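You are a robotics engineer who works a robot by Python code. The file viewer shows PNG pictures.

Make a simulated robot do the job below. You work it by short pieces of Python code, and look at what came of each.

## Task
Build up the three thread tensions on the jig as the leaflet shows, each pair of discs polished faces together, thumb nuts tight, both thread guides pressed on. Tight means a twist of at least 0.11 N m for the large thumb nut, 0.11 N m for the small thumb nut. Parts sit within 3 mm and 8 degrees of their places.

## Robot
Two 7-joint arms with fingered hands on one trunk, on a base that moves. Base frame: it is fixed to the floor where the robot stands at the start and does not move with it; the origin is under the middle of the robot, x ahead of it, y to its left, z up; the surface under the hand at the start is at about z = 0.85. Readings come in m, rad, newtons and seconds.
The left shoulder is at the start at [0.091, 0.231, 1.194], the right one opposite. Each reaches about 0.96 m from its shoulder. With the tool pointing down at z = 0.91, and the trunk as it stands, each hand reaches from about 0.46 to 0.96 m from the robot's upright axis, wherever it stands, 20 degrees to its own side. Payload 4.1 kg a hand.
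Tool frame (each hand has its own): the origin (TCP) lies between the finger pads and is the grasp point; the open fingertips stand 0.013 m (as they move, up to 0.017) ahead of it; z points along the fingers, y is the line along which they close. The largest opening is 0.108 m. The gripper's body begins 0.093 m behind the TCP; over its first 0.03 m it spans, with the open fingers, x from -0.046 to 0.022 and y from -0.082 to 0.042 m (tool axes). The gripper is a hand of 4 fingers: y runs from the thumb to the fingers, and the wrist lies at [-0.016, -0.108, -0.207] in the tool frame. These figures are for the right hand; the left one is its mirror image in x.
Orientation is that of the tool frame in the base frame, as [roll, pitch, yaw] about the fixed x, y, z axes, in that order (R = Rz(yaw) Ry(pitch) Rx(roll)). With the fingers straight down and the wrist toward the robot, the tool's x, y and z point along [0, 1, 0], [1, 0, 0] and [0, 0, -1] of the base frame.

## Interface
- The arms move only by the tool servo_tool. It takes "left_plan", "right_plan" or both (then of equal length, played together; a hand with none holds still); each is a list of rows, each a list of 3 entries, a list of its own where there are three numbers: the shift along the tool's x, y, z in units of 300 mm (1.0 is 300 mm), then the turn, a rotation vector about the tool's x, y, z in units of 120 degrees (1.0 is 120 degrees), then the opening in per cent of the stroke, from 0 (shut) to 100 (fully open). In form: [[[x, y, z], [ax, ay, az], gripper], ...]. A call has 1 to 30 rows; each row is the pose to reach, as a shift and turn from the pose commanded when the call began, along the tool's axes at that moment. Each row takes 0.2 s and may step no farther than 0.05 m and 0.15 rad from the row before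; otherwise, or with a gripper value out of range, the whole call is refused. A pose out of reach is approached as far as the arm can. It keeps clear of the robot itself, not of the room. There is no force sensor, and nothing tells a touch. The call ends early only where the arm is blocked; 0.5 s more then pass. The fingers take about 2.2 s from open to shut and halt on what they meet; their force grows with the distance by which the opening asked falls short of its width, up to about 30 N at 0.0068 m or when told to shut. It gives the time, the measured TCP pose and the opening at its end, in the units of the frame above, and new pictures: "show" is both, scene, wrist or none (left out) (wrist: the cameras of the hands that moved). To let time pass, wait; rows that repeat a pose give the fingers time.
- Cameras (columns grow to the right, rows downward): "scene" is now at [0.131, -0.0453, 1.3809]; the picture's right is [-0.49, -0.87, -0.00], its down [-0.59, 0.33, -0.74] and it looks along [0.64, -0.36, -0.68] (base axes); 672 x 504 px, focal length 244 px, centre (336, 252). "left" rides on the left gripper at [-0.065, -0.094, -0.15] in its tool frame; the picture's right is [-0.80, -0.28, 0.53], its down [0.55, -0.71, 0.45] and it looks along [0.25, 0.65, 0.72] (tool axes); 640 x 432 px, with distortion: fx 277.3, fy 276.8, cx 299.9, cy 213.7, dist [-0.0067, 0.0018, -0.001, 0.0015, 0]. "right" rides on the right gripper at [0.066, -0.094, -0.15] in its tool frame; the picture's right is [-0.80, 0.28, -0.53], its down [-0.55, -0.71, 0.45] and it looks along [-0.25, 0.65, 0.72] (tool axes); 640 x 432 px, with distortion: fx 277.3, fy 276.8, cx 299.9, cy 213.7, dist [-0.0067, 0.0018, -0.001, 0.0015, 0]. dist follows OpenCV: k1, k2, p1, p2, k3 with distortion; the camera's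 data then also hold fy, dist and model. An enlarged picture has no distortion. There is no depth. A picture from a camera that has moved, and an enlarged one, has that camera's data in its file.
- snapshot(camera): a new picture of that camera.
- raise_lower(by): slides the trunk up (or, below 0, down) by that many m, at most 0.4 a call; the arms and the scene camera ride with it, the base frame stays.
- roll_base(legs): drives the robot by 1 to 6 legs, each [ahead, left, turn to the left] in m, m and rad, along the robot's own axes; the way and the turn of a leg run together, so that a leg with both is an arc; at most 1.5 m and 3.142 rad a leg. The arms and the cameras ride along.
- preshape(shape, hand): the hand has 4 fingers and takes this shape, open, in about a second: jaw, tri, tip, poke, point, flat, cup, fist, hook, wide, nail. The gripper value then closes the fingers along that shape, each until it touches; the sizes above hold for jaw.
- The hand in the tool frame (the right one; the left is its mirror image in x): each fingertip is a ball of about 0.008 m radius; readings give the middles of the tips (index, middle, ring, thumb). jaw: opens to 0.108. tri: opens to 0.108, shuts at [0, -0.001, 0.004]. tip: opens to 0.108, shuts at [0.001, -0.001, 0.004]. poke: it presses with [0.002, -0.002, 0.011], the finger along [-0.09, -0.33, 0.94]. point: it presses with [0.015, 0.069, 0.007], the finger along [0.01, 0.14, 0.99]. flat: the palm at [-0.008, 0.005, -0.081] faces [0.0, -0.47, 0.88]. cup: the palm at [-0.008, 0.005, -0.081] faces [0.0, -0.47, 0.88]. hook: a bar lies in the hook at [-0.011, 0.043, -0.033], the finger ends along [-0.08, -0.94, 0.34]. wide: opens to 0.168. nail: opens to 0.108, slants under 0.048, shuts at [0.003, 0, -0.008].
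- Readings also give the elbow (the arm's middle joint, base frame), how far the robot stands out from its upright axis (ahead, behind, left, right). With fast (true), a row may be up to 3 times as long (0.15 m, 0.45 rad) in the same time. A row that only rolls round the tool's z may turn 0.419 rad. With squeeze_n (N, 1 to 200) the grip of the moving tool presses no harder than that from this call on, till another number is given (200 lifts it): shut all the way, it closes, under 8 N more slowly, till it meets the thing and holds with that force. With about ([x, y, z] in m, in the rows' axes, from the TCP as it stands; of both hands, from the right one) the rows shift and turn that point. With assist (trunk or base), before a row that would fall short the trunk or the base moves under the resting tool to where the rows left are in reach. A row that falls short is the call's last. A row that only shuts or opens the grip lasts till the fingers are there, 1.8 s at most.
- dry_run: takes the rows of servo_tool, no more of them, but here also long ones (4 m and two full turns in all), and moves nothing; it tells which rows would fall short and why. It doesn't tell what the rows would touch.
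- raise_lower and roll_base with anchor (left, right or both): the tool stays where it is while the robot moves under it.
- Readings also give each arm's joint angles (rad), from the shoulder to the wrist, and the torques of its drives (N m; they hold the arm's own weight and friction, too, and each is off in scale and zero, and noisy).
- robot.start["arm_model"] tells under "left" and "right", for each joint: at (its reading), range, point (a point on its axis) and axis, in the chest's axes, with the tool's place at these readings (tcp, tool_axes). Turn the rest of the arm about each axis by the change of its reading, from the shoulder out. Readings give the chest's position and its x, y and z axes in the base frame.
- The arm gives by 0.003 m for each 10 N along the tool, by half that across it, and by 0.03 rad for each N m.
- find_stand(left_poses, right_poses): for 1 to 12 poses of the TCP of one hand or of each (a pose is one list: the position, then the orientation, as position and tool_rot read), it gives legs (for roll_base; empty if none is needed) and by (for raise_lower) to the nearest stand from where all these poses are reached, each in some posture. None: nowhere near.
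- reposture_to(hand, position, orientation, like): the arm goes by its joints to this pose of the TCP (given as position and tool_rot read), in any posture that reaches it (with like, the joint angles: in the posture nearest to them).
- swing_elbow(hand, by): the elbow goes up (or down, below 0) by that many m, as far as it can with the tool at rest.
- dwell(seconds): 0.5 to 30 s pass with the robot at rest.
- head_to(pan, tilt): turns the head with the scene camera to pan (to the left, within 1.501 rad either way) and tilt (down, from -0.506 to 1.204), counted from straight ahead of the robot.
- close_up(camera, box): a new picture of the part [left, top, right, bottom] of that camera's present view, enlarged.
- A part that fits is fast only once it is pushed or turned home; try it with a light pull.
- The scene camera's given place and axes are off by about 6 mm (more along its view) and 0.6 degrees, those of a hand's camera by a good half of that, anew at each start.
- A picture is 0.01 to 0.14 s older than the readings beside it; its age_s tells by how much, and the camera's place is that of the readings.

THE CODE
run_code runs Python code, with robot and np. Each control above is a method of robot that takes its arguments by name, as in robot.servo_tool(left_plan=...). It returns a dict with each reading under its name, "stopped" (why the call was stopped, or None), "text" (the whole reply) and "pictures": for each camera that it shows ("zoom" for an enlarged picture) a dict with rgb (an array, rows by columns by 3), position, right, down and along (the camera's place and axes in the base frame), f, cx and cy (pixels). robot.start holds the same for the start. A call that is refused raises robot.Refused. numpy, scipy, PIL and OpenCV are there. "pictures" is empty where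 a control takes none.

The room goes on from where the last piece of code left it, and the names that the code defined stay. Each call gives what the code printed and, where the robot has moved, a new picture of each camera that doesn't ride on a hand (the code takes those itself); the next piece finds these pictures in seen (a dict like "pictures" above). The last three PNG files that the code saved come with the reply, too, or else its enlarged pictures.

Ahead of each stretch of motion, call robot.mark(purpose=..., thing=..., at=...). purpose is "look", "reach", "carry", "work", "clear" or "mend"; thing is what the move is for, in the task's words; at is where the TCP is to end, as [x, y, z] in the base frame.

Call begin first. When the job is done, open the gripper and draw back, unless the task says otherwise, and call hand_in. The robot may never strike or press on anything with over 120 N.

Request:
begin()

```text
The code runs in /workdir/runs/start0.
time_s: 0.0
left_position: [0.6748, -0.008, 1.1221]
left_tool_rot: [-3.139, -0.002, 1.571]
left_grip_width: 0.1075
left_shape: jaw
left_fingertips: [[-0.0086, 0.0615, 0.0033], [0.0097, 0.062, 0.0042], [0.0274, 0.0618, 0.0], [0.0071, -0.0608, 0.0016]]
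left_joint angles: [1.787, 0.7, -1.269, 1.436, -1.861, 1.426, -2.0]
left_joint torques: [26.68, 6.89, 13.42, -2.0, 0.11, -0.38, 0.11]
left_elbow: [0.4459, 0.3224, 1.3123]
right_position: [0.3991, -0.5431, 1.0991]
right_tool_rot: [-3.139, -0.001, 1.571]
right_grip_width: 0.1077
right_shape: jaw
right_fingertips: [[0.0088, 0.0612, 0.0036], [-0.0098, 0.0622, 0.0043], [-0.0283, 0.0616, 0.0007], [-0.0067, -0.0614, 0.0019]]
right_joint angles: [-0.396, 1.335, 0.953, 2.302, 1.499, -1.548, 0.454]
right_joint torques: [2.3, 16.73, 11.25, 0.86, -0.75, 0.49, -0.04]
right_elbow: [0.009, -0.6163, 1.112]
trunk travel left (down, up): [-0.675, 0.265]
robot x, y, heading: [0.001, -0.0007, 0.001]
stands out: [0.756, 0.289, 0.387, 0.687]
chest position: [0.005, -0.0026, 1.1685]
chest axes: [[1.0, 0.0, -0.0032], [0.0, 1.0, 0.0019], [0.0032, -0.0019, 1.0]]
head pan, tilt: [-0.508, 0.738]
at 0 s; pictures: scene
```

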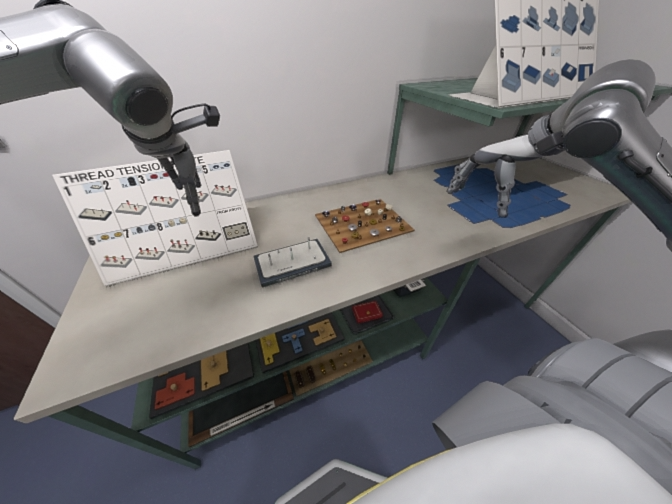

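```python
from PIL import Image
import numpy as np
print(robot.start.keys())
def save(p,name,scale=1):
    im=Image.fromarray(p['rgb'])
    if scale!=1: im=im.resize((int(im.width*scale),int(im.height*scale)),Image.LANCZOS)
    im.save(name)
r=robot.close_up(camera='scene',box=[45,140,270,295]); save(r['pictures']['zoom'],'a.png'); print(r['text'])
r=robot.close_up(camera='scene',box=[305,185,425,265]); save(r['pictures']['zoom'],'b.png')
r=robot.close_up(camera='scene',box=[240,220,350,300]); save(r['pictures']['zoom'],'c.png')
print({k:(v if k!='rgb' else v.shape) for k,v in r['pictures']['zoom'].items()})
print(robot.start['arm_model'])
```

```text
dict_keys(['stopped', 'text', 'time_s', 'left_position', 'left_tool_rot', 'left_grip_width', 'left_shape', 'left_fingertips', 'left_joint angles', 'left_joint torques', 'left_elbow', 'right_position', 'right_tool_rot', 'right_grip_width', 'right_shape', 'right_fingertips', 'right_joint angles', 'right_joint torques', 'right_elbow', 'trunk travel left (down, up)', 'robot x, y, heading', 'stands out', 'chest position', 'chest axes', 'head pan, tilt', 'pictures', 'arm_model'])
2.99 times; it has an f, cx and cy of its own
{'position': array([ 0.131 , -0.0453,  1.3809]), 'right': array([-4.863e-01, -8.738e-01, -2.000e-04]), 'down': array([-0.5903,  0.3286, -0.7373]), 'along': array([ 0.6443, -0.3584, -0.6756]), 'f': 1492.7, 'cx': 586.5, 'cy': 203.1, 'age_s': 0.029, 'rgb': (504, 672, 3)}
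{'left': {'at': [1.78809, 0.6997, -1.26851, 1.43641, -1.8607, 1.42541, -2.00085], 'range': [[-1.15192, 2.96706], [-0.40143, 2.56563], [-2.56563, 2.56563], [0.03491, 2.51327], [-2.86234, 2.86234], [-2.00713, 2.00713], [-3.00197, 3.00197]], 'point': [[0.0663, 0.1679, 0.0002], [0.0874, 0.2338, 0.0254], [0.1906, 0.2698, 0.0606], [0.4409, 0.3239, 0.146], [0.5117, 0.2428, 0.1696], [0.5579, 0.0137, 0.1647], [0.5913, 0.0136, 0.1209]], 'axis': [[0.0009, -0.9559, -0.2937], [-0.2185, -0.2868, 0.9328], [-0.8986, -0.3137, -0.3069], [0.3219, 0.0043, -0.9468], [-0.416, 0.8989, -0.1374], [0.723, 0.4186, 0.5496], [-0.606, 0.0023, 0.7954]], 'slides': [False, False, False, False, False, False, False], 'tcp': [0.6672, -0.0031, -0.0417], 'tool_axes': [[0.0, 1.0, -0.003], [1.0, 0.0001, 0.0053], [0.0053, -0.003, -1.0]]}, 'right': {'at': [-0.39532, 1.3357, 0.95312, 2.30122, 1.49906, -1.54811, 0.45396], 'range': [[-1.15192, 2.96706], [-0.40143, 2.56563], [-2.56563, 2.56563], [0.03491, 2.51327], [-2.86234, 2.86234], [-2.00713, 2.00713], [-3.00197, 3.00197]], 'point': [[0.0663, -0.1634, 0.0008], [0.0579, -0.2365, 0.0025], [0.0354, -0.3469, -0.0197], [0.0083, -0.6131, -0.055], [0.0975, -0.5949, 0.0071], [0.2838, -0.5547, 0.1424], [0.3172, -0.5549, 0.0987]], 'axis': [[-0.0009, -0.9548, 0.2974], [-0.924, 0.1145, 0.3647], [-0.1958, -0.9612, -0.1941], [-0.5631, -0.0519, 0.8248], [0.7286, 0.4397, 0.5251], [0.3485, -0.8981, 0.2684], [0.606, -0.0025, -0.7955]], 'slides': [False, False, False, False, False, False, False], 'tcp': [0.3931, -0.5392, -0.064], 'tool_axes': [[0.0003, 1.0, -0.003], [1.0, -0.0003, 0.0052], [0.0052, -0.003, -1.0]]}}
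at 0 s; pictures: a.png, b.png, c.png
```

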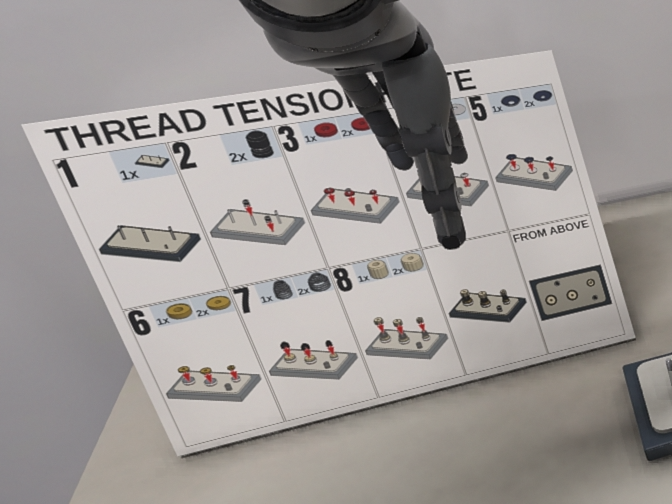

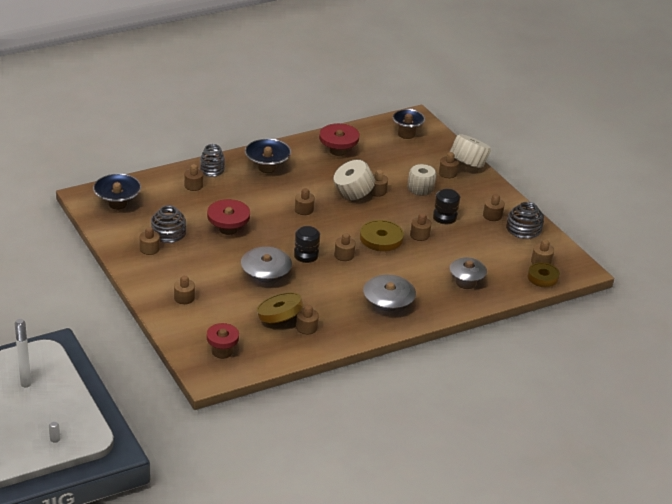

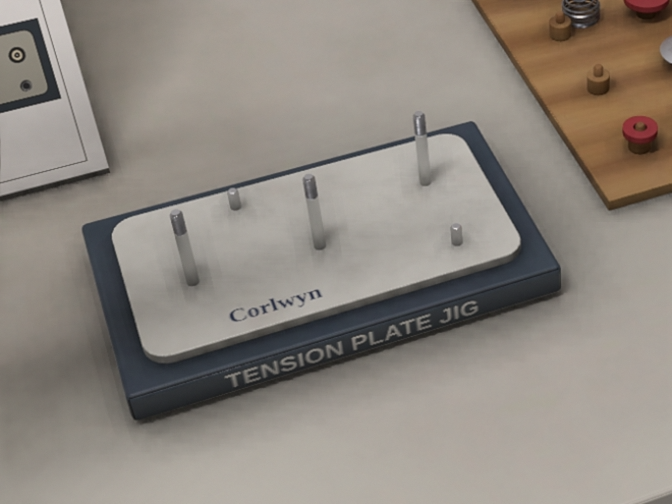

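```python
r=robot.snapshot(camera='left'); save(r['pictures']['left'],'a.png',1.5); print(r['text'])
r=robot.snapshot(camera='right'); save(r['pictures']['right'],'b.png',1.5)
r=robot.close_up(camera='scene',box=[55,160,167,244]); save(r['pictures']['zoom'],'c.png',1.5)
```

```text
taken
at 0 s; pictures: a.png, b.png, c.png
```

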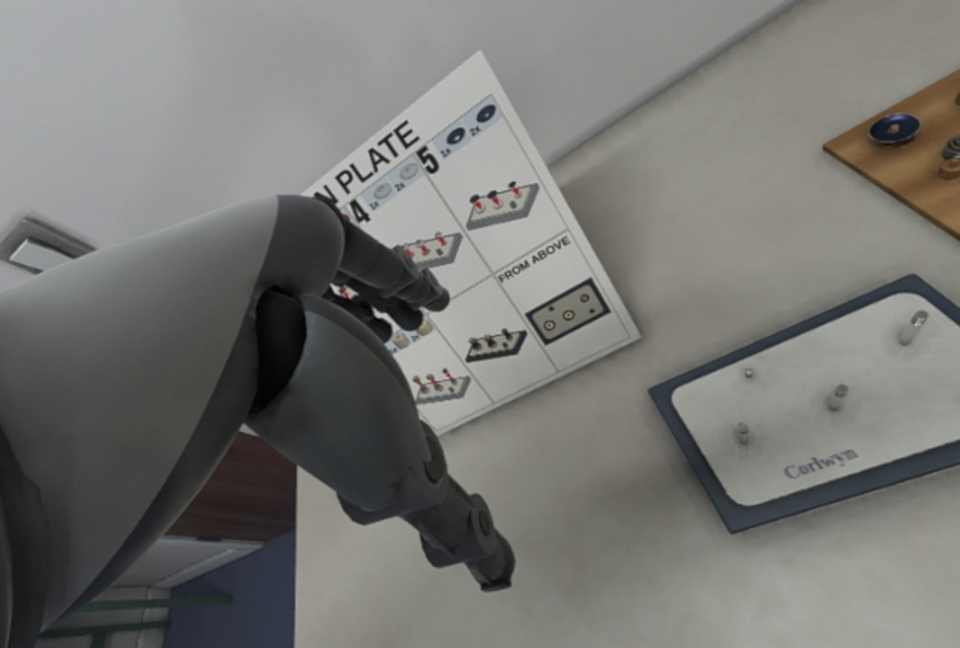

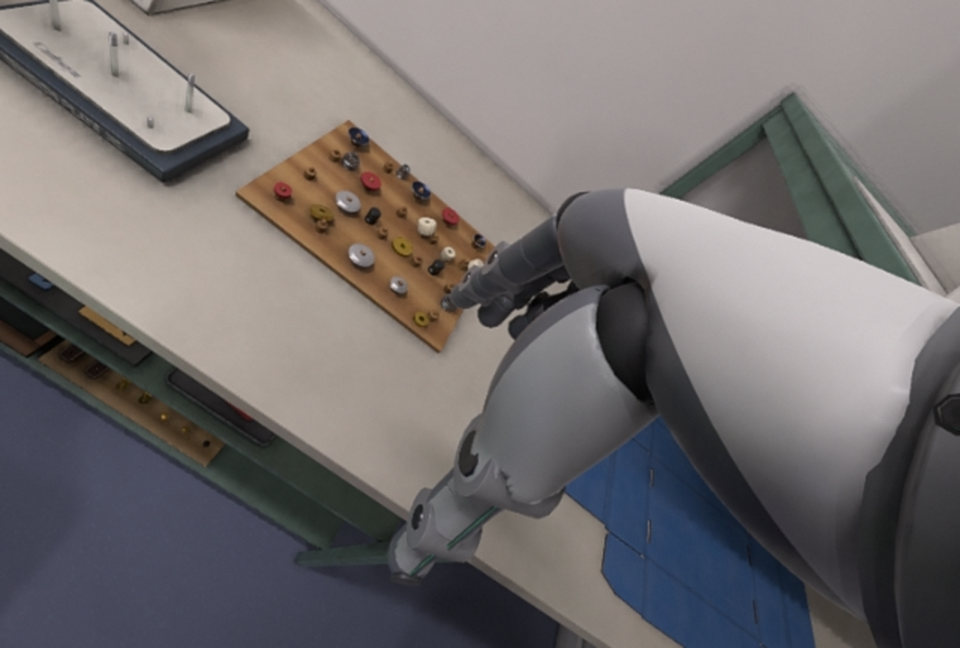

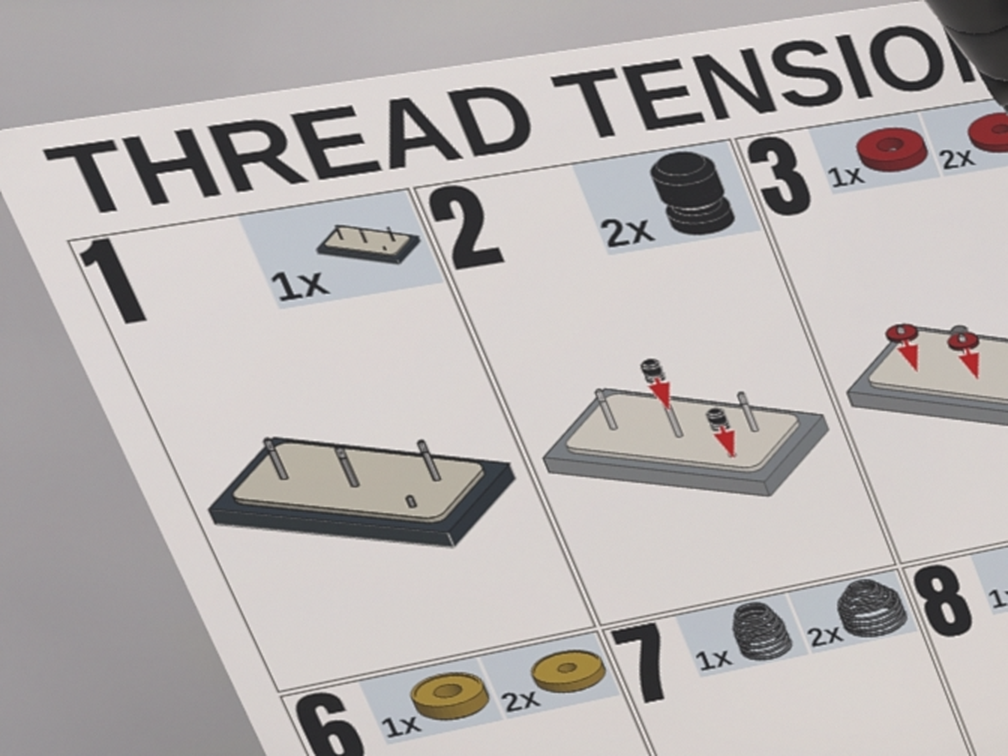

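```python
r=robot.close_up(camera='scene',box=[130,160,242,244]); save(r['pictures']['zoom'],'a.png',1.5)
r=robot.close_up(camera='scene',box=[80,210,192,294]); save(r['pictures']['zoom'],'b.png',1.5)
r=robot.close_up(camera='scene',box=[150,195,262,279]); save(r['pictures']['zoom'],'c.png',1.5)
```

```text
at 0 s; pictures: a.png, b.png, c.png
```

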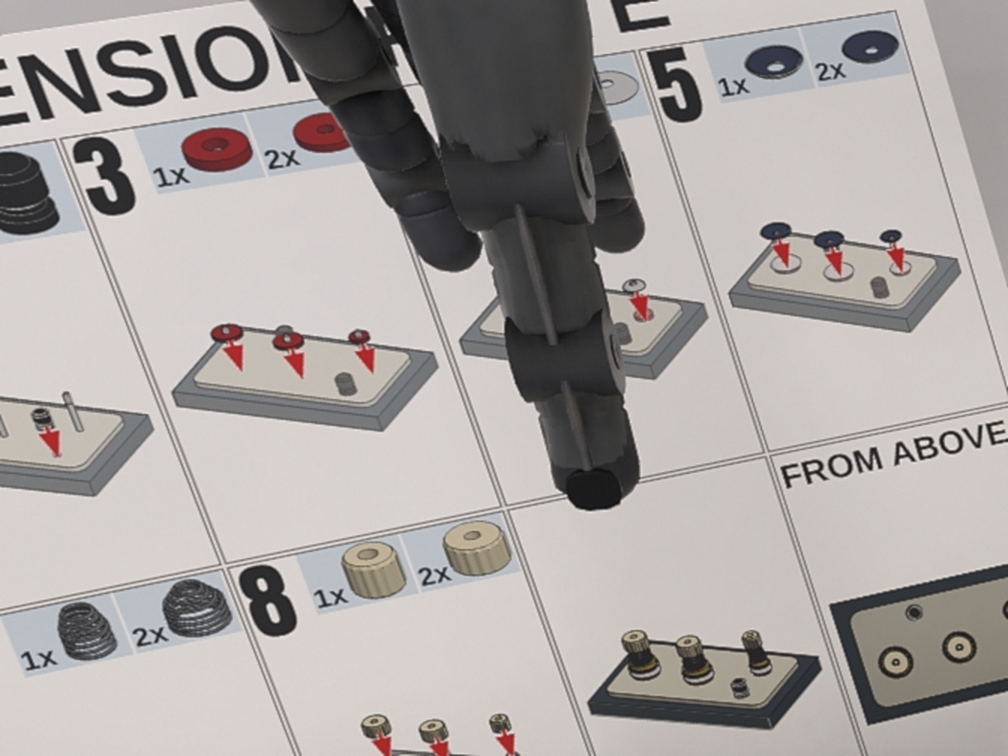

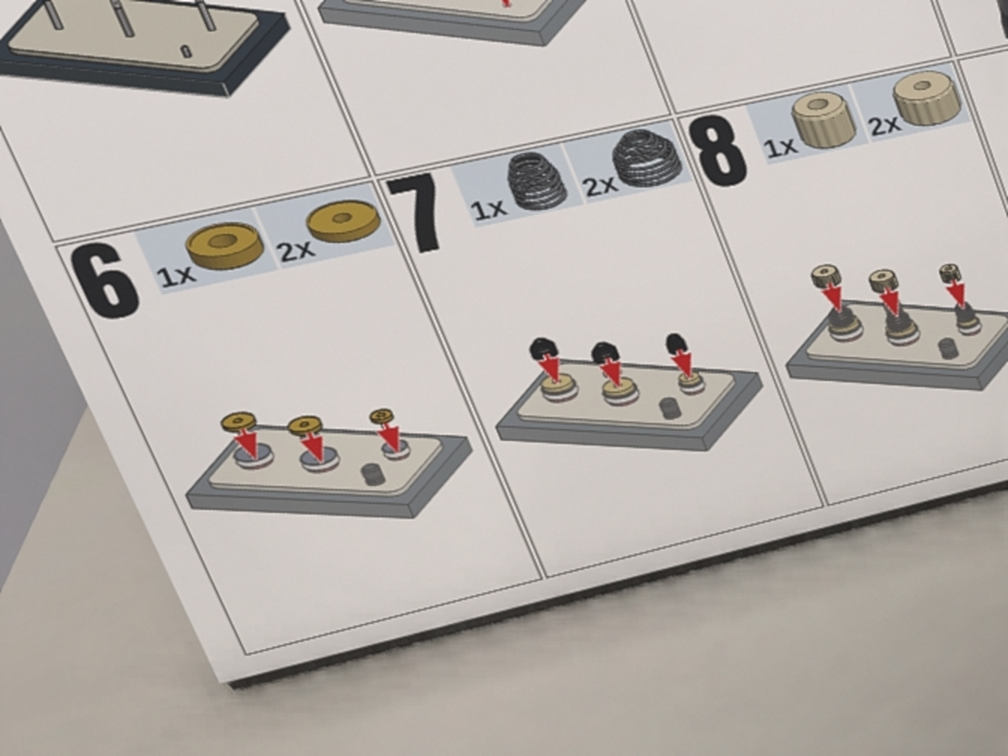

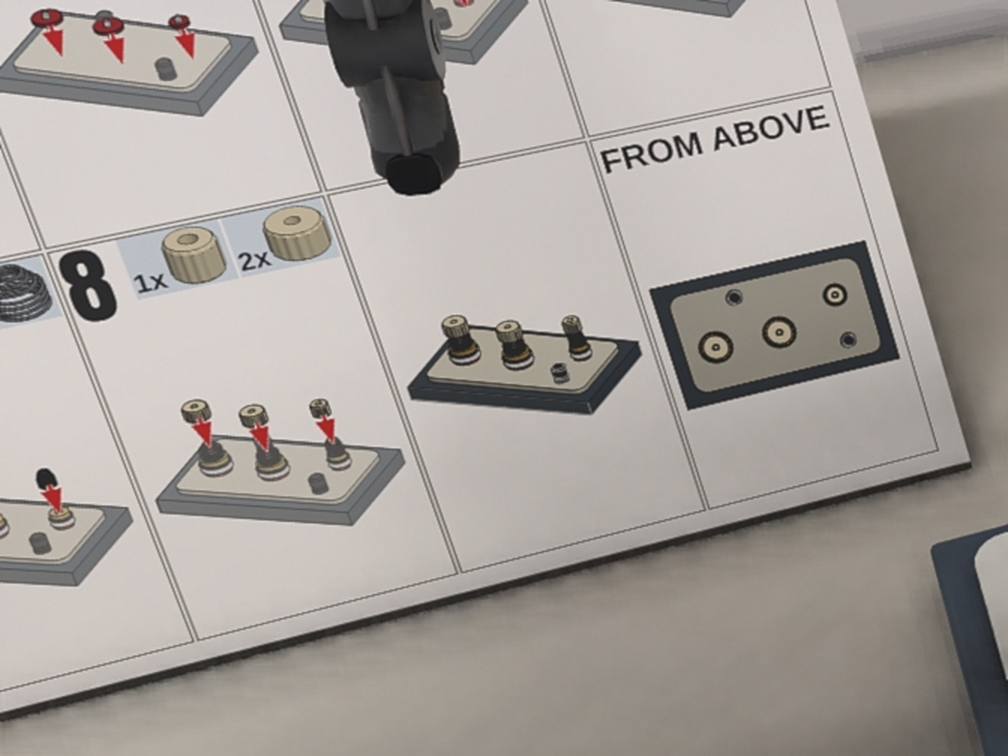

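```python
r=robot.close_up(camera='left',box=[225,55,375,165]); save(r['pictures']['zoom'],'a.png',1.5)
r=robot.close_up(camera='left',box=[290,150,420,260]); save(r['pictures']['zoom'],'b.png',1.5)
r=robot.close_up(camera='left',box=[420,170,640,370]); save(r['pictures']['zoom'],'c.png',1.5)
```

```text
at 0 s; pictures: a.png, b.png, c.png
```

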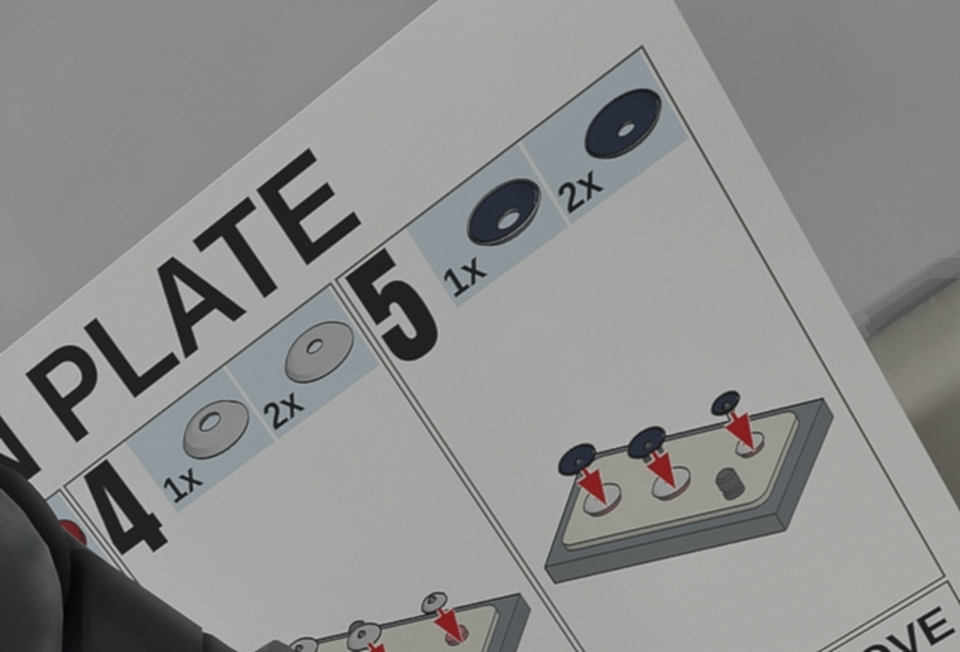

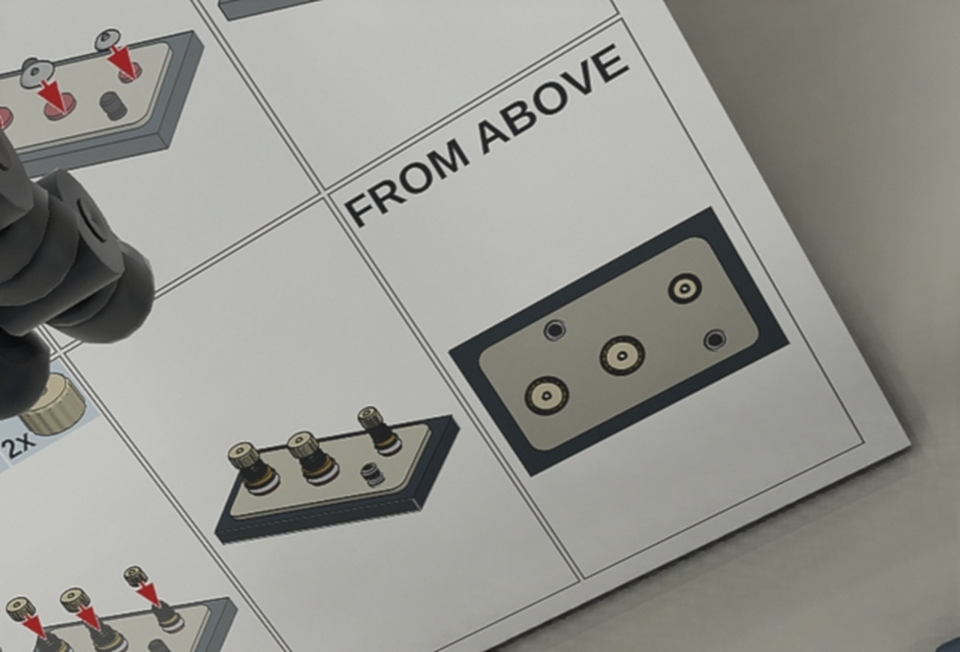

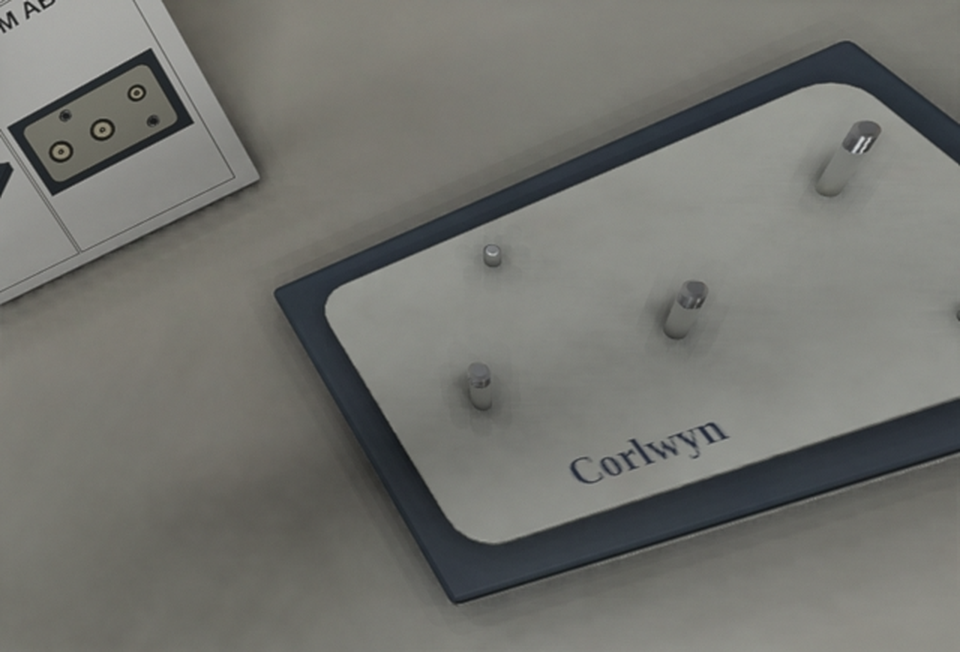

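```python
r=robot.close_up(camera='scene',box=[310,190,422,258]); save(r['pictures']['zoom'],'a.png',2); Zs=r['pictures']['zoom']; print(r['text'])
r=robot.close_up(camera='right',box=[150,75,340,240]); save(r['pictures']['zoom'],'b.png',2); Zr=r['pictures']['zoom']; print(r['text'])
r=robot.close_up(camera='right',box=[200,100,310,175]); save(r['pictures']['zoom'],'c.png',2)
```

```text
6.00 times; it has an f, cx and cy of its own
2.62 times; it has an f, cx and cy of its own
at 0 s; pictures: a.png, b.png, c.png
```

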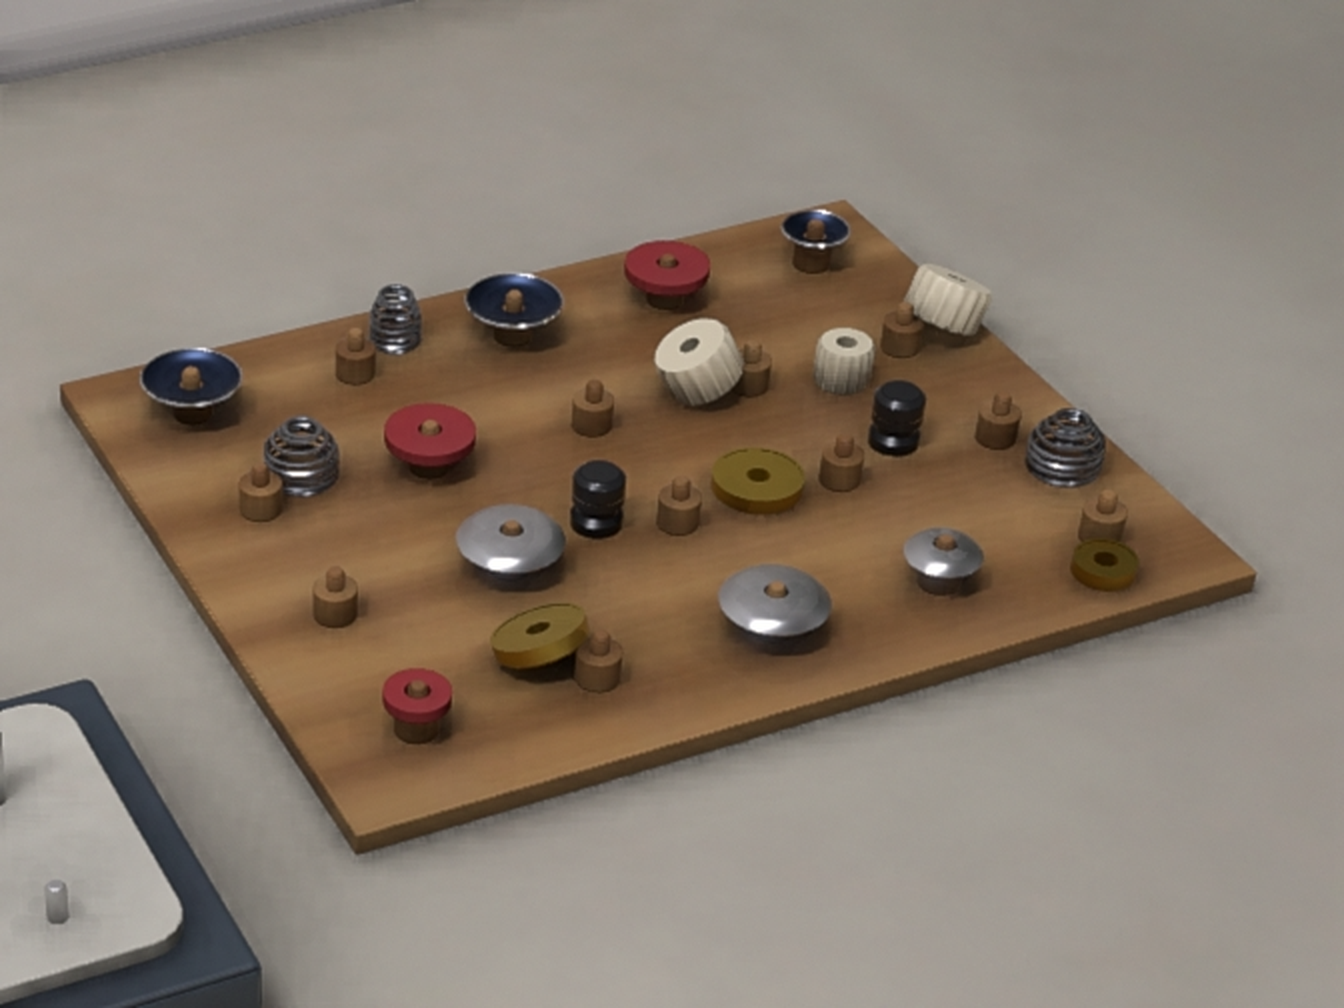

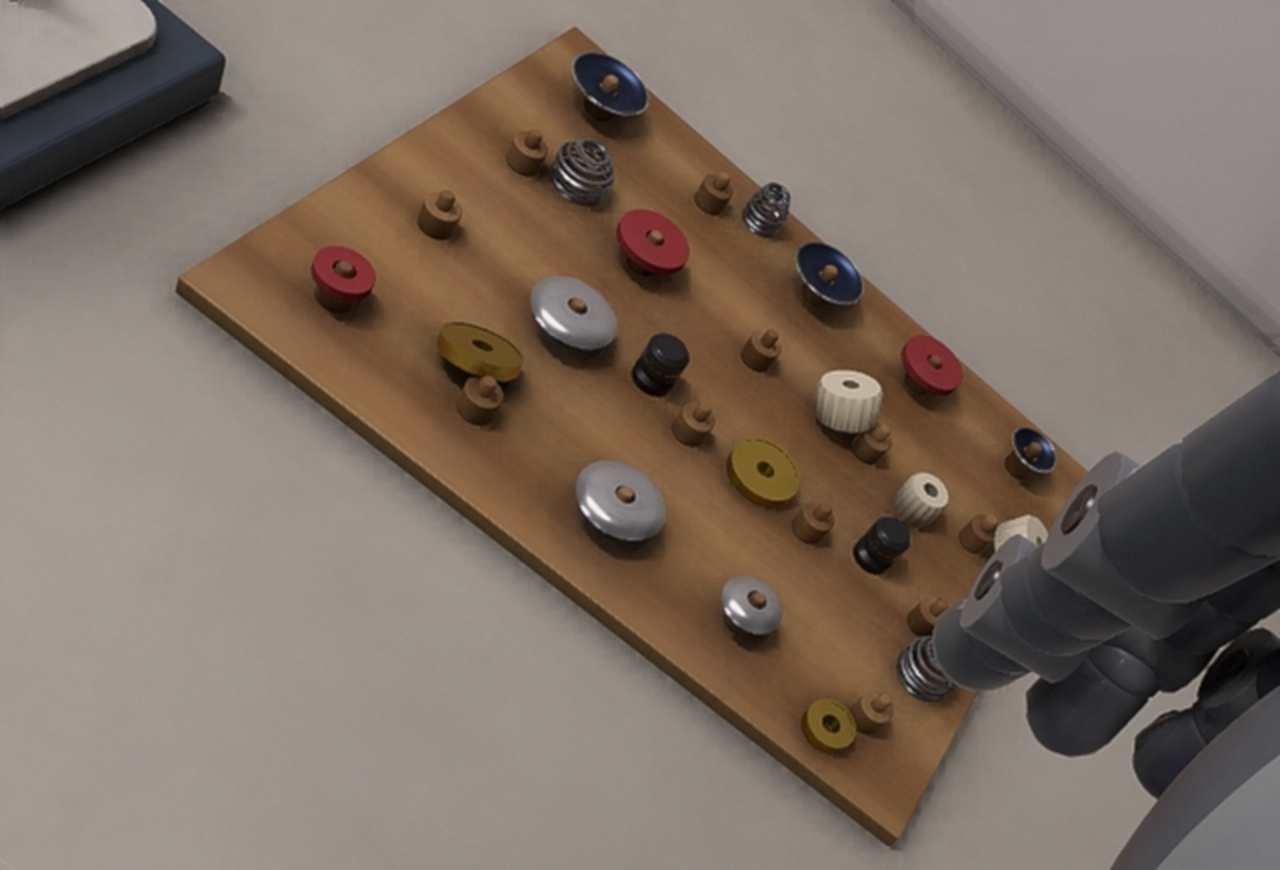

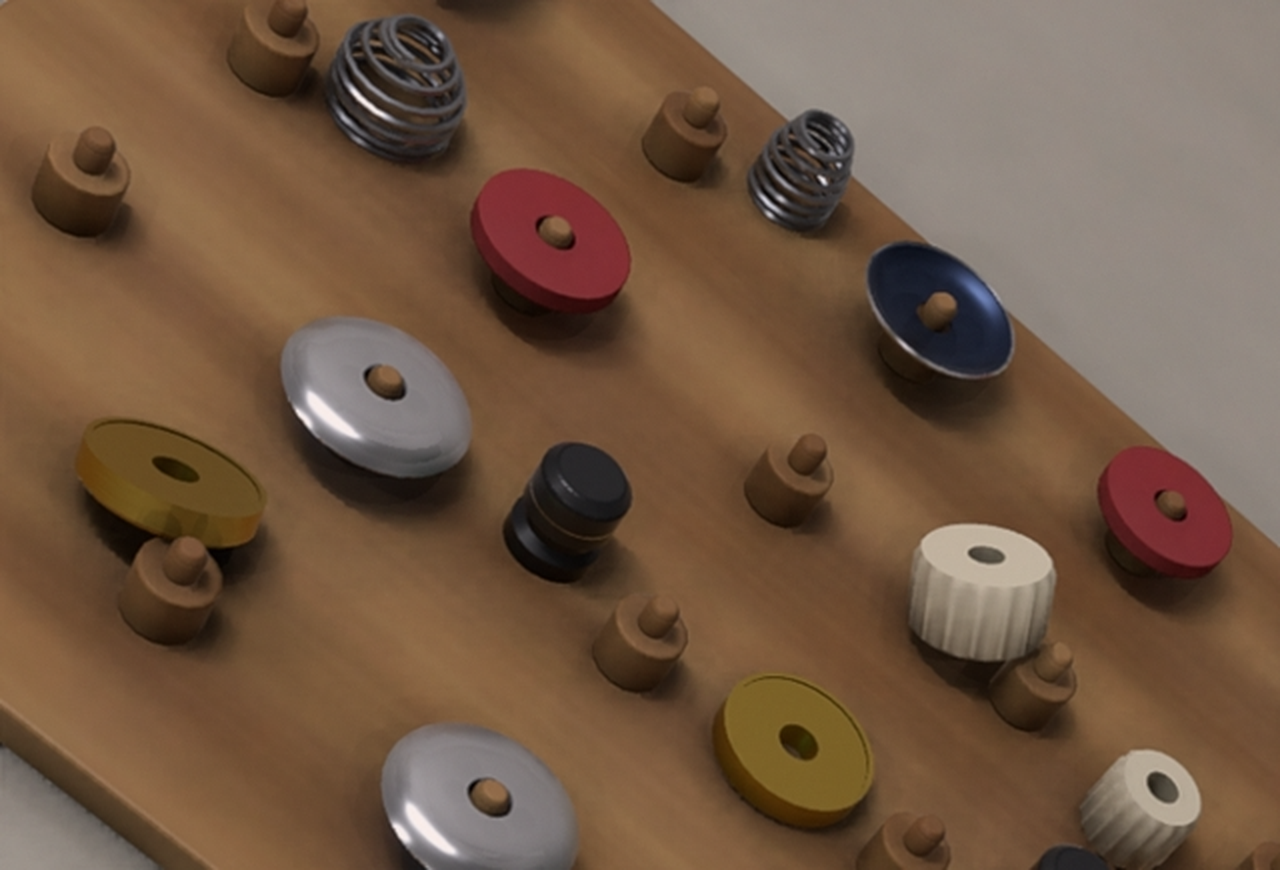

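```python
from scipy.spatial.transform import Rotation as Rot
np.set_printoptions(precision=4,suppress=True,linewidth=160)
def axes(p):
    return np.array([p['right'],p['down'],p['along']],float).T
def ray(p,u,v,s=1):
    d=axes(p)@np.array([(u/s-p['cx'])/p['f'],(v/s-p['cy'])/p['f'],1.]); return np.array(p['position'],float),d/np.linalg.norm(d)
def onz(p,u,v,z,s=1):
    o,d=ray(p,u,v,s); return o+d*(z-o[2])/d[2]
def proj(p,X,s=1):
    q=(np.asarray(X,float)-p['position'])@axes(p); return np.stack([(q[...,0]/q[...,2]*p['f']+p['cx'])*s,(q[...,1]/q[...,2]*p['f']+p['cy'])*s],-1)
def tri(rays):
    A=np.zeros((3,3));b=np.zeros(3)
    for o,d in rays:
        M=np.eye(3)-np.outer(d,d);A+=M;b+=M@o
    X=np.linalg.solve(A,b); return X,[np.linalg.norm(np.cross(X-o,d)) for o,d in rays]
pairs={'c_nl':((358,838),(178,279)),'c_fl':((62,386),(576,28)),'c_nr':((1254,574),(895,833)),
'redS':((418,689),(344,268)),'peg_a':((336,573),(447,198)),'silL1':((512,527),(578,305)),'silL2':((777,589),(625,493)),'silS':((946,542),(757,599)),
'redL1':((430,427),(655,236)),'redL2':((667,261),(935,361)),'bluL1':((191,373),(611,82)),'bluL2':((514,296),(830,271)),'bluS':((816,226),(1034,449)),
'g1':((599,473),(668,350)),'g2':((899,392),(891,532)),'brL2':((758,474),(765,469)),'brL1':((539,628),(482,345)),'brS':((1105,559),(830,723)),
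'nutS':((846,342),(931,490)),'nutL1':((689,345),(851,384)),'sprS':((396,291),(777,191)),'sprL1':((302,425),(594,150))}
P0={}
for k,(a,b) in pairs.items():
    X,e=tri([ray(Zs,*a,2),ray(Zr,*b,2)]);P0[k]=X;print(k,X,np.round(e,4))
print(Zr['position'])
r=robot.close_up(camera='scene',box=[240,220,352,304]); save(r['pictures']['zoom'],'a.png',2); Js=r['pictures']['zoom']
r=robot.close_up(camera='right',box=[0,0,180,125]); save(r['pictures']['zoom'],'b.png',2); Jr=r['pictures']['zoom']
r=robot.close_up(camera='left',box=[430,175,640,365]); save(r['pictures']['zoom'],'c.png',2); Jl=r['pictures']['zoom']
```

```text
c_nl [ 0.6232 -0.3302  0.8671] [0.0054 0.0054]
c_fl [ 0.8489 -0.3532  0.8702] [0.0064 0.0064]
c_nr [ 0.595  -0.6114  0.8686] [0.0062 0.0062]
redS [ 0.6515 -0.3649  0.8834] [0.0054 0.0054]
peg_a [ 0.7059 -0.3708  0.8839] [0.0053 0.0053]
silL1 [ 0.7003 -0.4253  0.8842] [0.0055 0.0055]
silL2 [ 0.6403 -0.4745  0.8836] [0.0055 0.0055]
silS [ 0.635  -0.5294  0.8834] [0.0055 0.0055]
redL1 [ 0.7541 -0.4302  0.8852] [0.0059 0.0059]
redL2 [ 0.7967 -0.5446  0.8858] [0.006 0.006]
bluL1 [ 0.8139 -0.3813  0.8853] [0.0057 0.0057]
bluL2 [ 0.8019 -0.4899  0.8861] [0.0057 0.0057]
bluS [ 0.7896 -0.5983  0.8865] [0.0058 0.0058]
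g1 [ 0.7056 -0.4584  0.8877] [0.005 0.005]
g2 [ 0.6958 -0.5593  0.8886] [0.0051 0.0051]
brL2 [ 0.697  -0.5098  0.8756] [0.0056 0.0056]
brL1 [ 0.6619 -0.41    0.8798] [0.0056 0.0056]
brS [ 0.6156 -0.573   0.874 ] [0.0056 0.0056]
nutS [ 0.7315 -0.5668  0.8847] [0.0059 0.0059]
nutL1 [ 0.7487 -0.5195  0.8889] [0.0059 0.0059]
sprS [ 0.8167 -0.4554  0.8905] [0.0058 0.0058]
sprL1 [ 0.7689 -0.3949  0.8887] [0.0057 0.0057]
[ 0.3071 -0.4781  1.2501]
at 0 s; pictures: a.png, b.png, c.png
```

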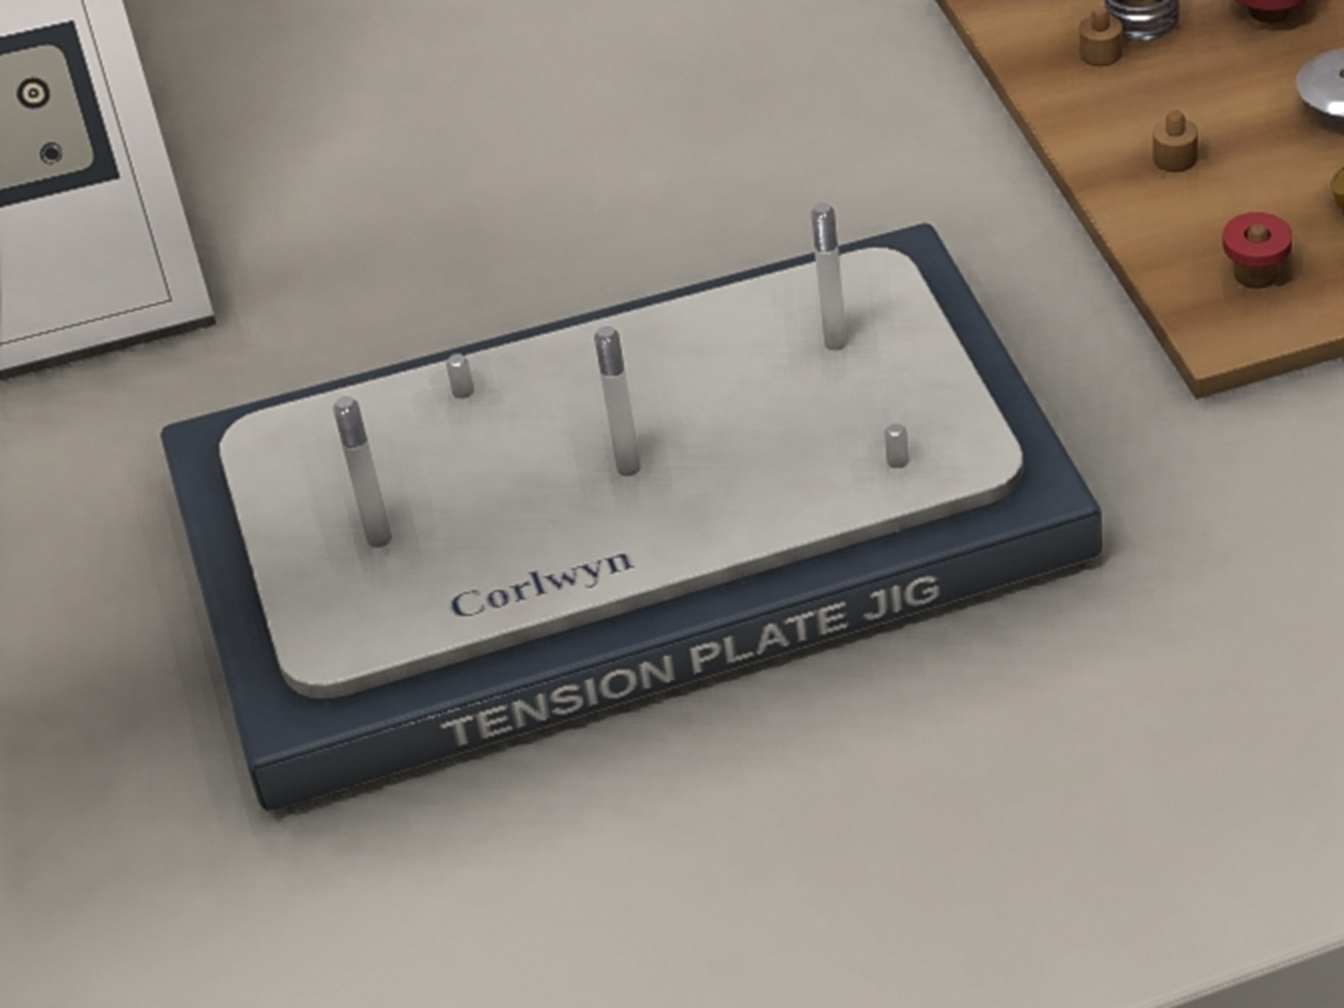

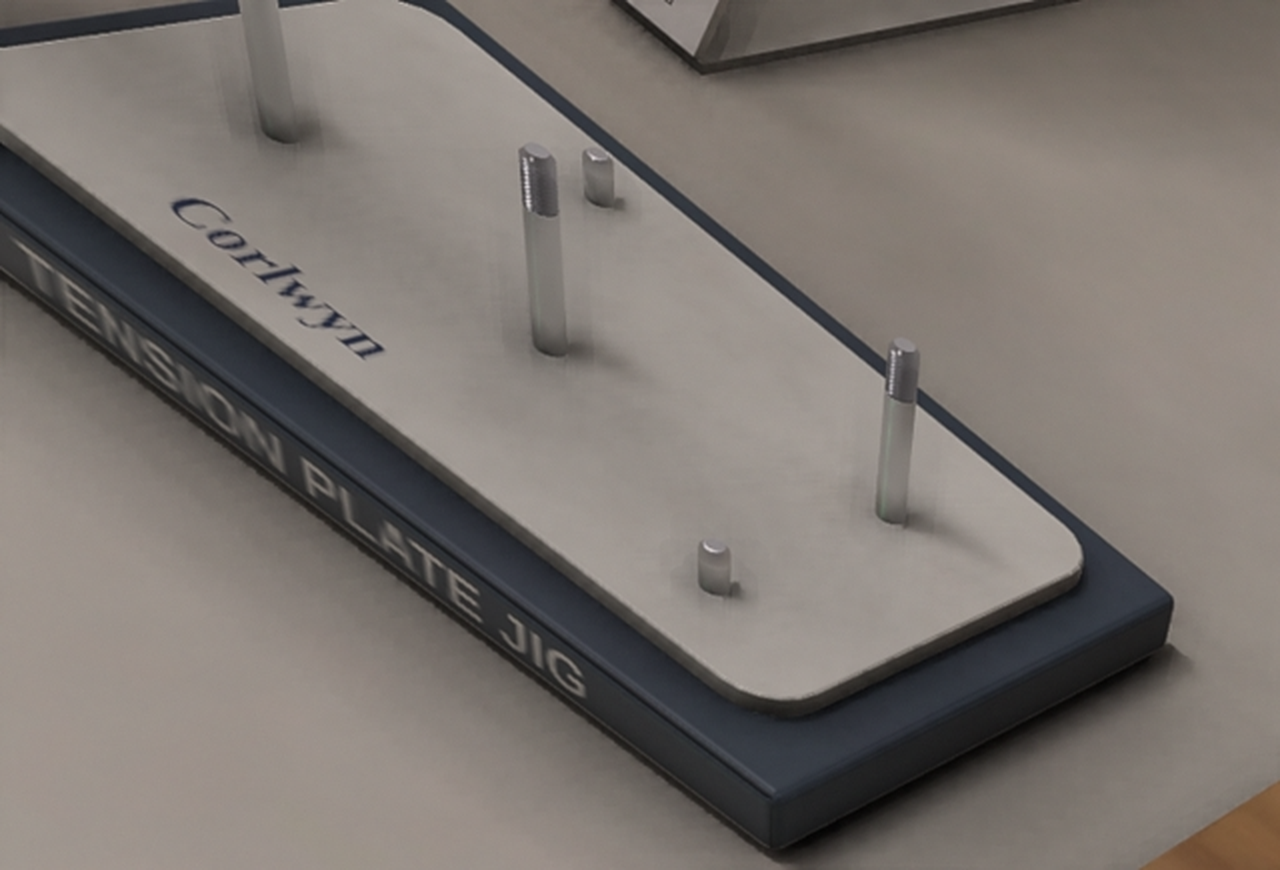

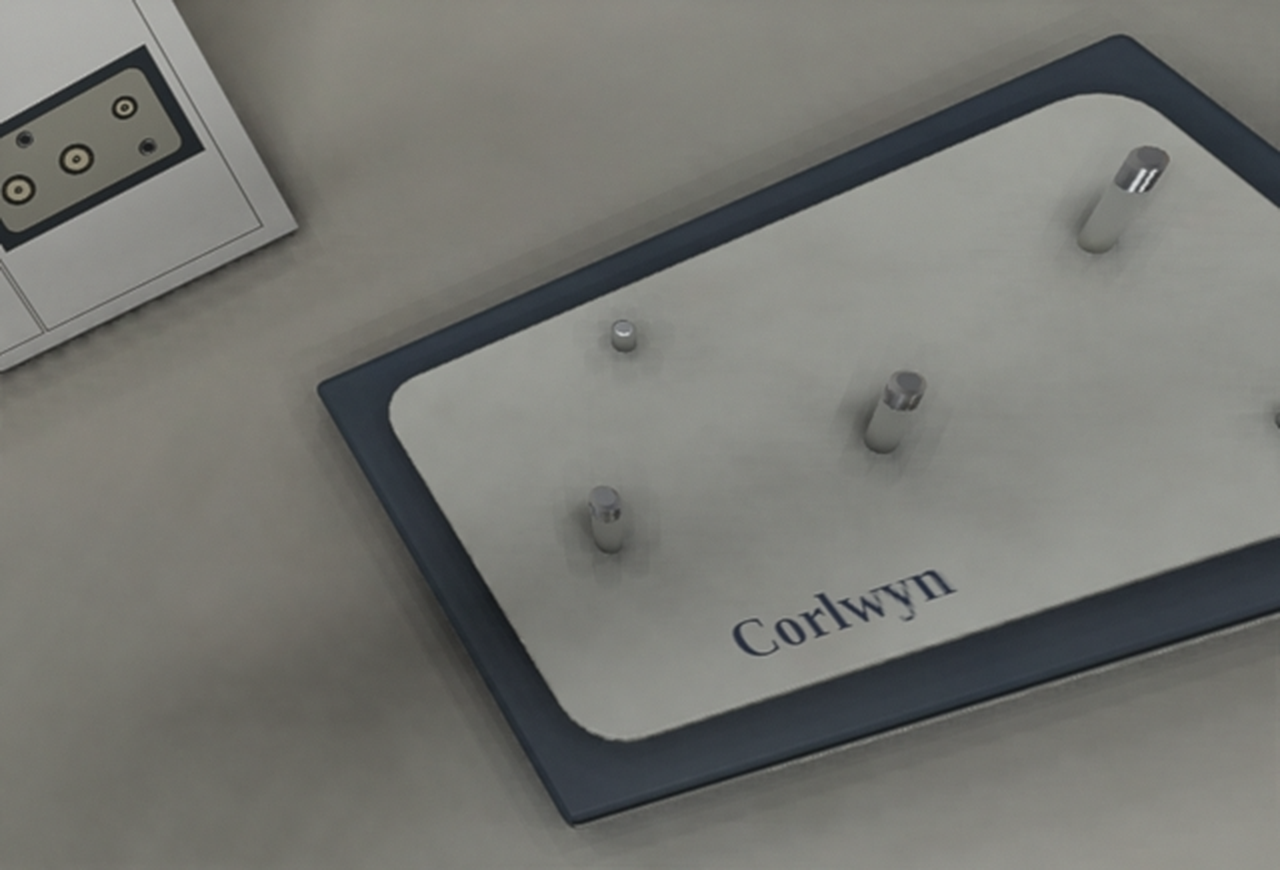

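```python
J={'A_top':((345,403),None,(604,497)),'B_top':((607,332),(537,150),(906,382)),'C_top':((823,210),(903,345),(1150,157)),
'p1_top':((457,359),(596,154),(623,328)),'p2_top':((896,429),(714,546),None),
'A_bot':((379,539),(281,132),(609,541)),'B_bot':((628,467),(551,346),(881,439)),'C_bot':((835,342),(891,515),(1095,239)),'p1_bot':((462,391),(600,199),(624,341)),'p2_bot':((898,461),(715,586),None)}
for k,v in J.items():
    rs=[ray(p,*uv,2) for p,uv in zip((Js,Jr,Jl),v) if uv]
    X,e=tri(rs);P0[k]=X;print(k,X,np.round(e,4))
    if len(rs)==3: print('     ',[tri([rs[i],rs[j]])[0] for i,j in((0,1),(0,2),(1,2))])
def dia(p,X,w,s=2): return w/s/p['f']*((X-p['position'])@p['along'])
for k,w in dict(redS=68,redL1=91,silL1=108,silL2=112,silS=79,bluL1=100,bluS=68,g1=53,brL2=92,brS=66,nutS=58,sprS=51,sprL1=75,nutL1=80,peg_a=44).items(): print(k,round(dia(Zs,P0[k],w),4))
print(dia(Js,P0['B_top'],26),dia(Js,P0['p1_top'],22))
```

```text
A_top [ 0.6626 -0.1244  0.9138] [0.0004 0.0004]
B_top [ 0.6502 -0.1826  0.9278] [0.0067 0.0047 0.0031]
      [array([ 0.6448, -0.1834,  0.9309]), array([ 0.6562, -0.1875,  0.914 ]), array([ 0.6518, -0.1812,  0.9323])]
C_top [ 0.6673 -0.2462  0.928 ] [0.0069 0.0046 0.0033]
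      [array([ 0.6618, -0.2463,  0.9309]), array([ 0.674 , -0.2532,  0.9139]), array([ 0.6689, -0.2445,  0.9324])]
p1_top [ 0.6966 -0.1565  0.8946] [0.0069 0.0046 0.0035]
      [array([ 0.6907, -0.1573,  0.8979]), array([ 0.7055, -0.161 ,  0.878 ]), array([ 0.6978, -0.1555,  0.8996])]
p2_top [ 0.6157 -0.2416  0.8968] [0.0051 0.0051]
A_bot [ 0.6567 -0.1215  0.8834] [0.0068 0.0048 0.0033]
      [array([ 0.6516, -0.1223,  0.8864]), array([ 0.663 , -0.1245,  0.8681]), array([ 0.6579, -0.121 ,  0.8889])]
B_bot [ 0.6507 -0.1829  0.8835] [0.0067 0.0047 0.0034]
      [array([ 0.6457, -0.1831,  0.8864]), array([ 0.6567, -0.1878,  0.8687]), array([ 0.6521, -0.1819,  0.8886])]
C_bot [ 0.6683 -0.2465  0.8835] [0.0068 0.0046 0.0035]
      [array([ 0.663 , -0.2463,  0.8864]), array([ 0.675 , -0.2535,  0.8686]), array([ 0.6697, -0.2452,  0.8883])]
p1_bot [ 0.6971 -0.1565  0.8837] [0.0069 0.0046 0.0035]
      [array([ 0.6916, -0.157 ,  0.8866]), array([ 0.7057, -0.1609,  0.867 ]), array([ 0.6981, -0.1558,  0.889 ])]
p2_bot [ 0.6161 -0.2416  0.8859] [0.0052 0.0052]
redS 0.0182
redL1 0.0271
silL1 0.0309
silL2 0.0312
silS 0.0225
bluL1 0.0305
bluS 0.0222
g1 0.0154
brL2 0.0274
brS 0.019
nutS 0.018
sprS 0.016
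sprL1 0.0222
nutL1 0.0246
peg_a 0.0123
0.006116551287260838 0.0054981341137686586
at 0 s; pictures: none, as the robot has not moved
```

```python
import time
S0=robot.start['pictures']['scene']
for uv in [(17,420),(200,350),(400,281),(625,201),(75,300),(250,203),(390,172)]: print(uv,onz(S0,*uv,0.86))
for uv in [(337,460),(385,478),(277,500),(480,382),(432,422)]: print(uv,[onz(S0,*uv,z) for z in (0.2,0.4,0.8)])
for uv in [(200,467),(425,358)]: print('leg',onz(S0,*uv,0.0))
for uv in [(107,285),(257,247)]: print('leaflet',onz(S0,*uv,0.86))
for uv in [(390,174),(515,153)]: print('shelf leg',onz(S0,*uv,0.86))
def pose(x,y,z,yaw): return [x,y,z,np.pi,0,np.pi/2+yaw]
ps=[pose(.79,-.6,.88,0),pose(.79,-.6,.88,-.7),pose(.81,-.38,.88,0),pose(.61,-.57,.88,0),pose(.655,-.12,.93,0),pose(.655,-.12,.93,1.2),pose(.655,-.12,.93,-0.8),pose(.665,-.245,.93,1.2),pose(.665,-.245,.93,-0.8)]
r=robot.find_stand(right_poses=ps);print(r['text'])
r=robot.find_stand(right_poses=ps[:5]);print(r['text'])
```

```text
(17, 420) [0.5158 0.399  0.86  ]
(200, 350) [0.4947 0.0941 0.86  ]
(400, 281) [ 0.436  -0.4195  0.86  ]
(625, 201) [ 0.3229 -1.5031  0.86  ]
(75, 300) [0.7964 0.3609 0.86  ]
(250, 203) [ 1.0529 -0.1605  0.86  ]
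(390, 172) [ 1.0069 -0.8361  0.86  ]
(337, 460) [array([ 0.2576, -0.1198,  0.2   ]), array([ 0.2362, -0.1072,  0.4   ]), array([ 0.1933, -0.0819,  0.8   ])]
(385, 478) [array([ 0.1316, -0.2451,  0.2   ]), array([ 0.1315, -0.2112,  0.4   ]), array([ 0.1313, -0.1436,  0.8   ])]
(277, 500) [array([0.2658, 0.1091, 0.2   ]), array([0.2429, 0.083 , 0.4   ]), array([0.1973, 0.0307, 0.8   ])]
(480, 382) [array([ 0.1791, -0.8177,  0.2   ]), array([ 0.171 , -0.6869,  0.4   ]), array([ 0.1547, -0.4253,  0.8   ])]
(432, 422) [array([ 0.1732, -0.5153,  0.2   ]), array([ 0.166 , -0.4357,  0.4   ]), array([ 0.1517, -0.2765,  0.8   ])]
leg [0.5434 0.3897 0.    ]
leg [ 0.4237 -0.7862  0.    ]
leaflet [0.8168 0.2942 0.86  ]
leaflet [ 0.7727 -0.1104  0.86  ]
shelf leg [ 0.9892 -0.822   0.86  ]
shelf leg [ 0.8595 -1.6093  0.86  ]
legs: [[0.15, -0.075, 0.0]]
by: 0.0
legs: [[0.15, -0.075, 0.0]]
by: 0.0
at 0 s; pictures: scene
```

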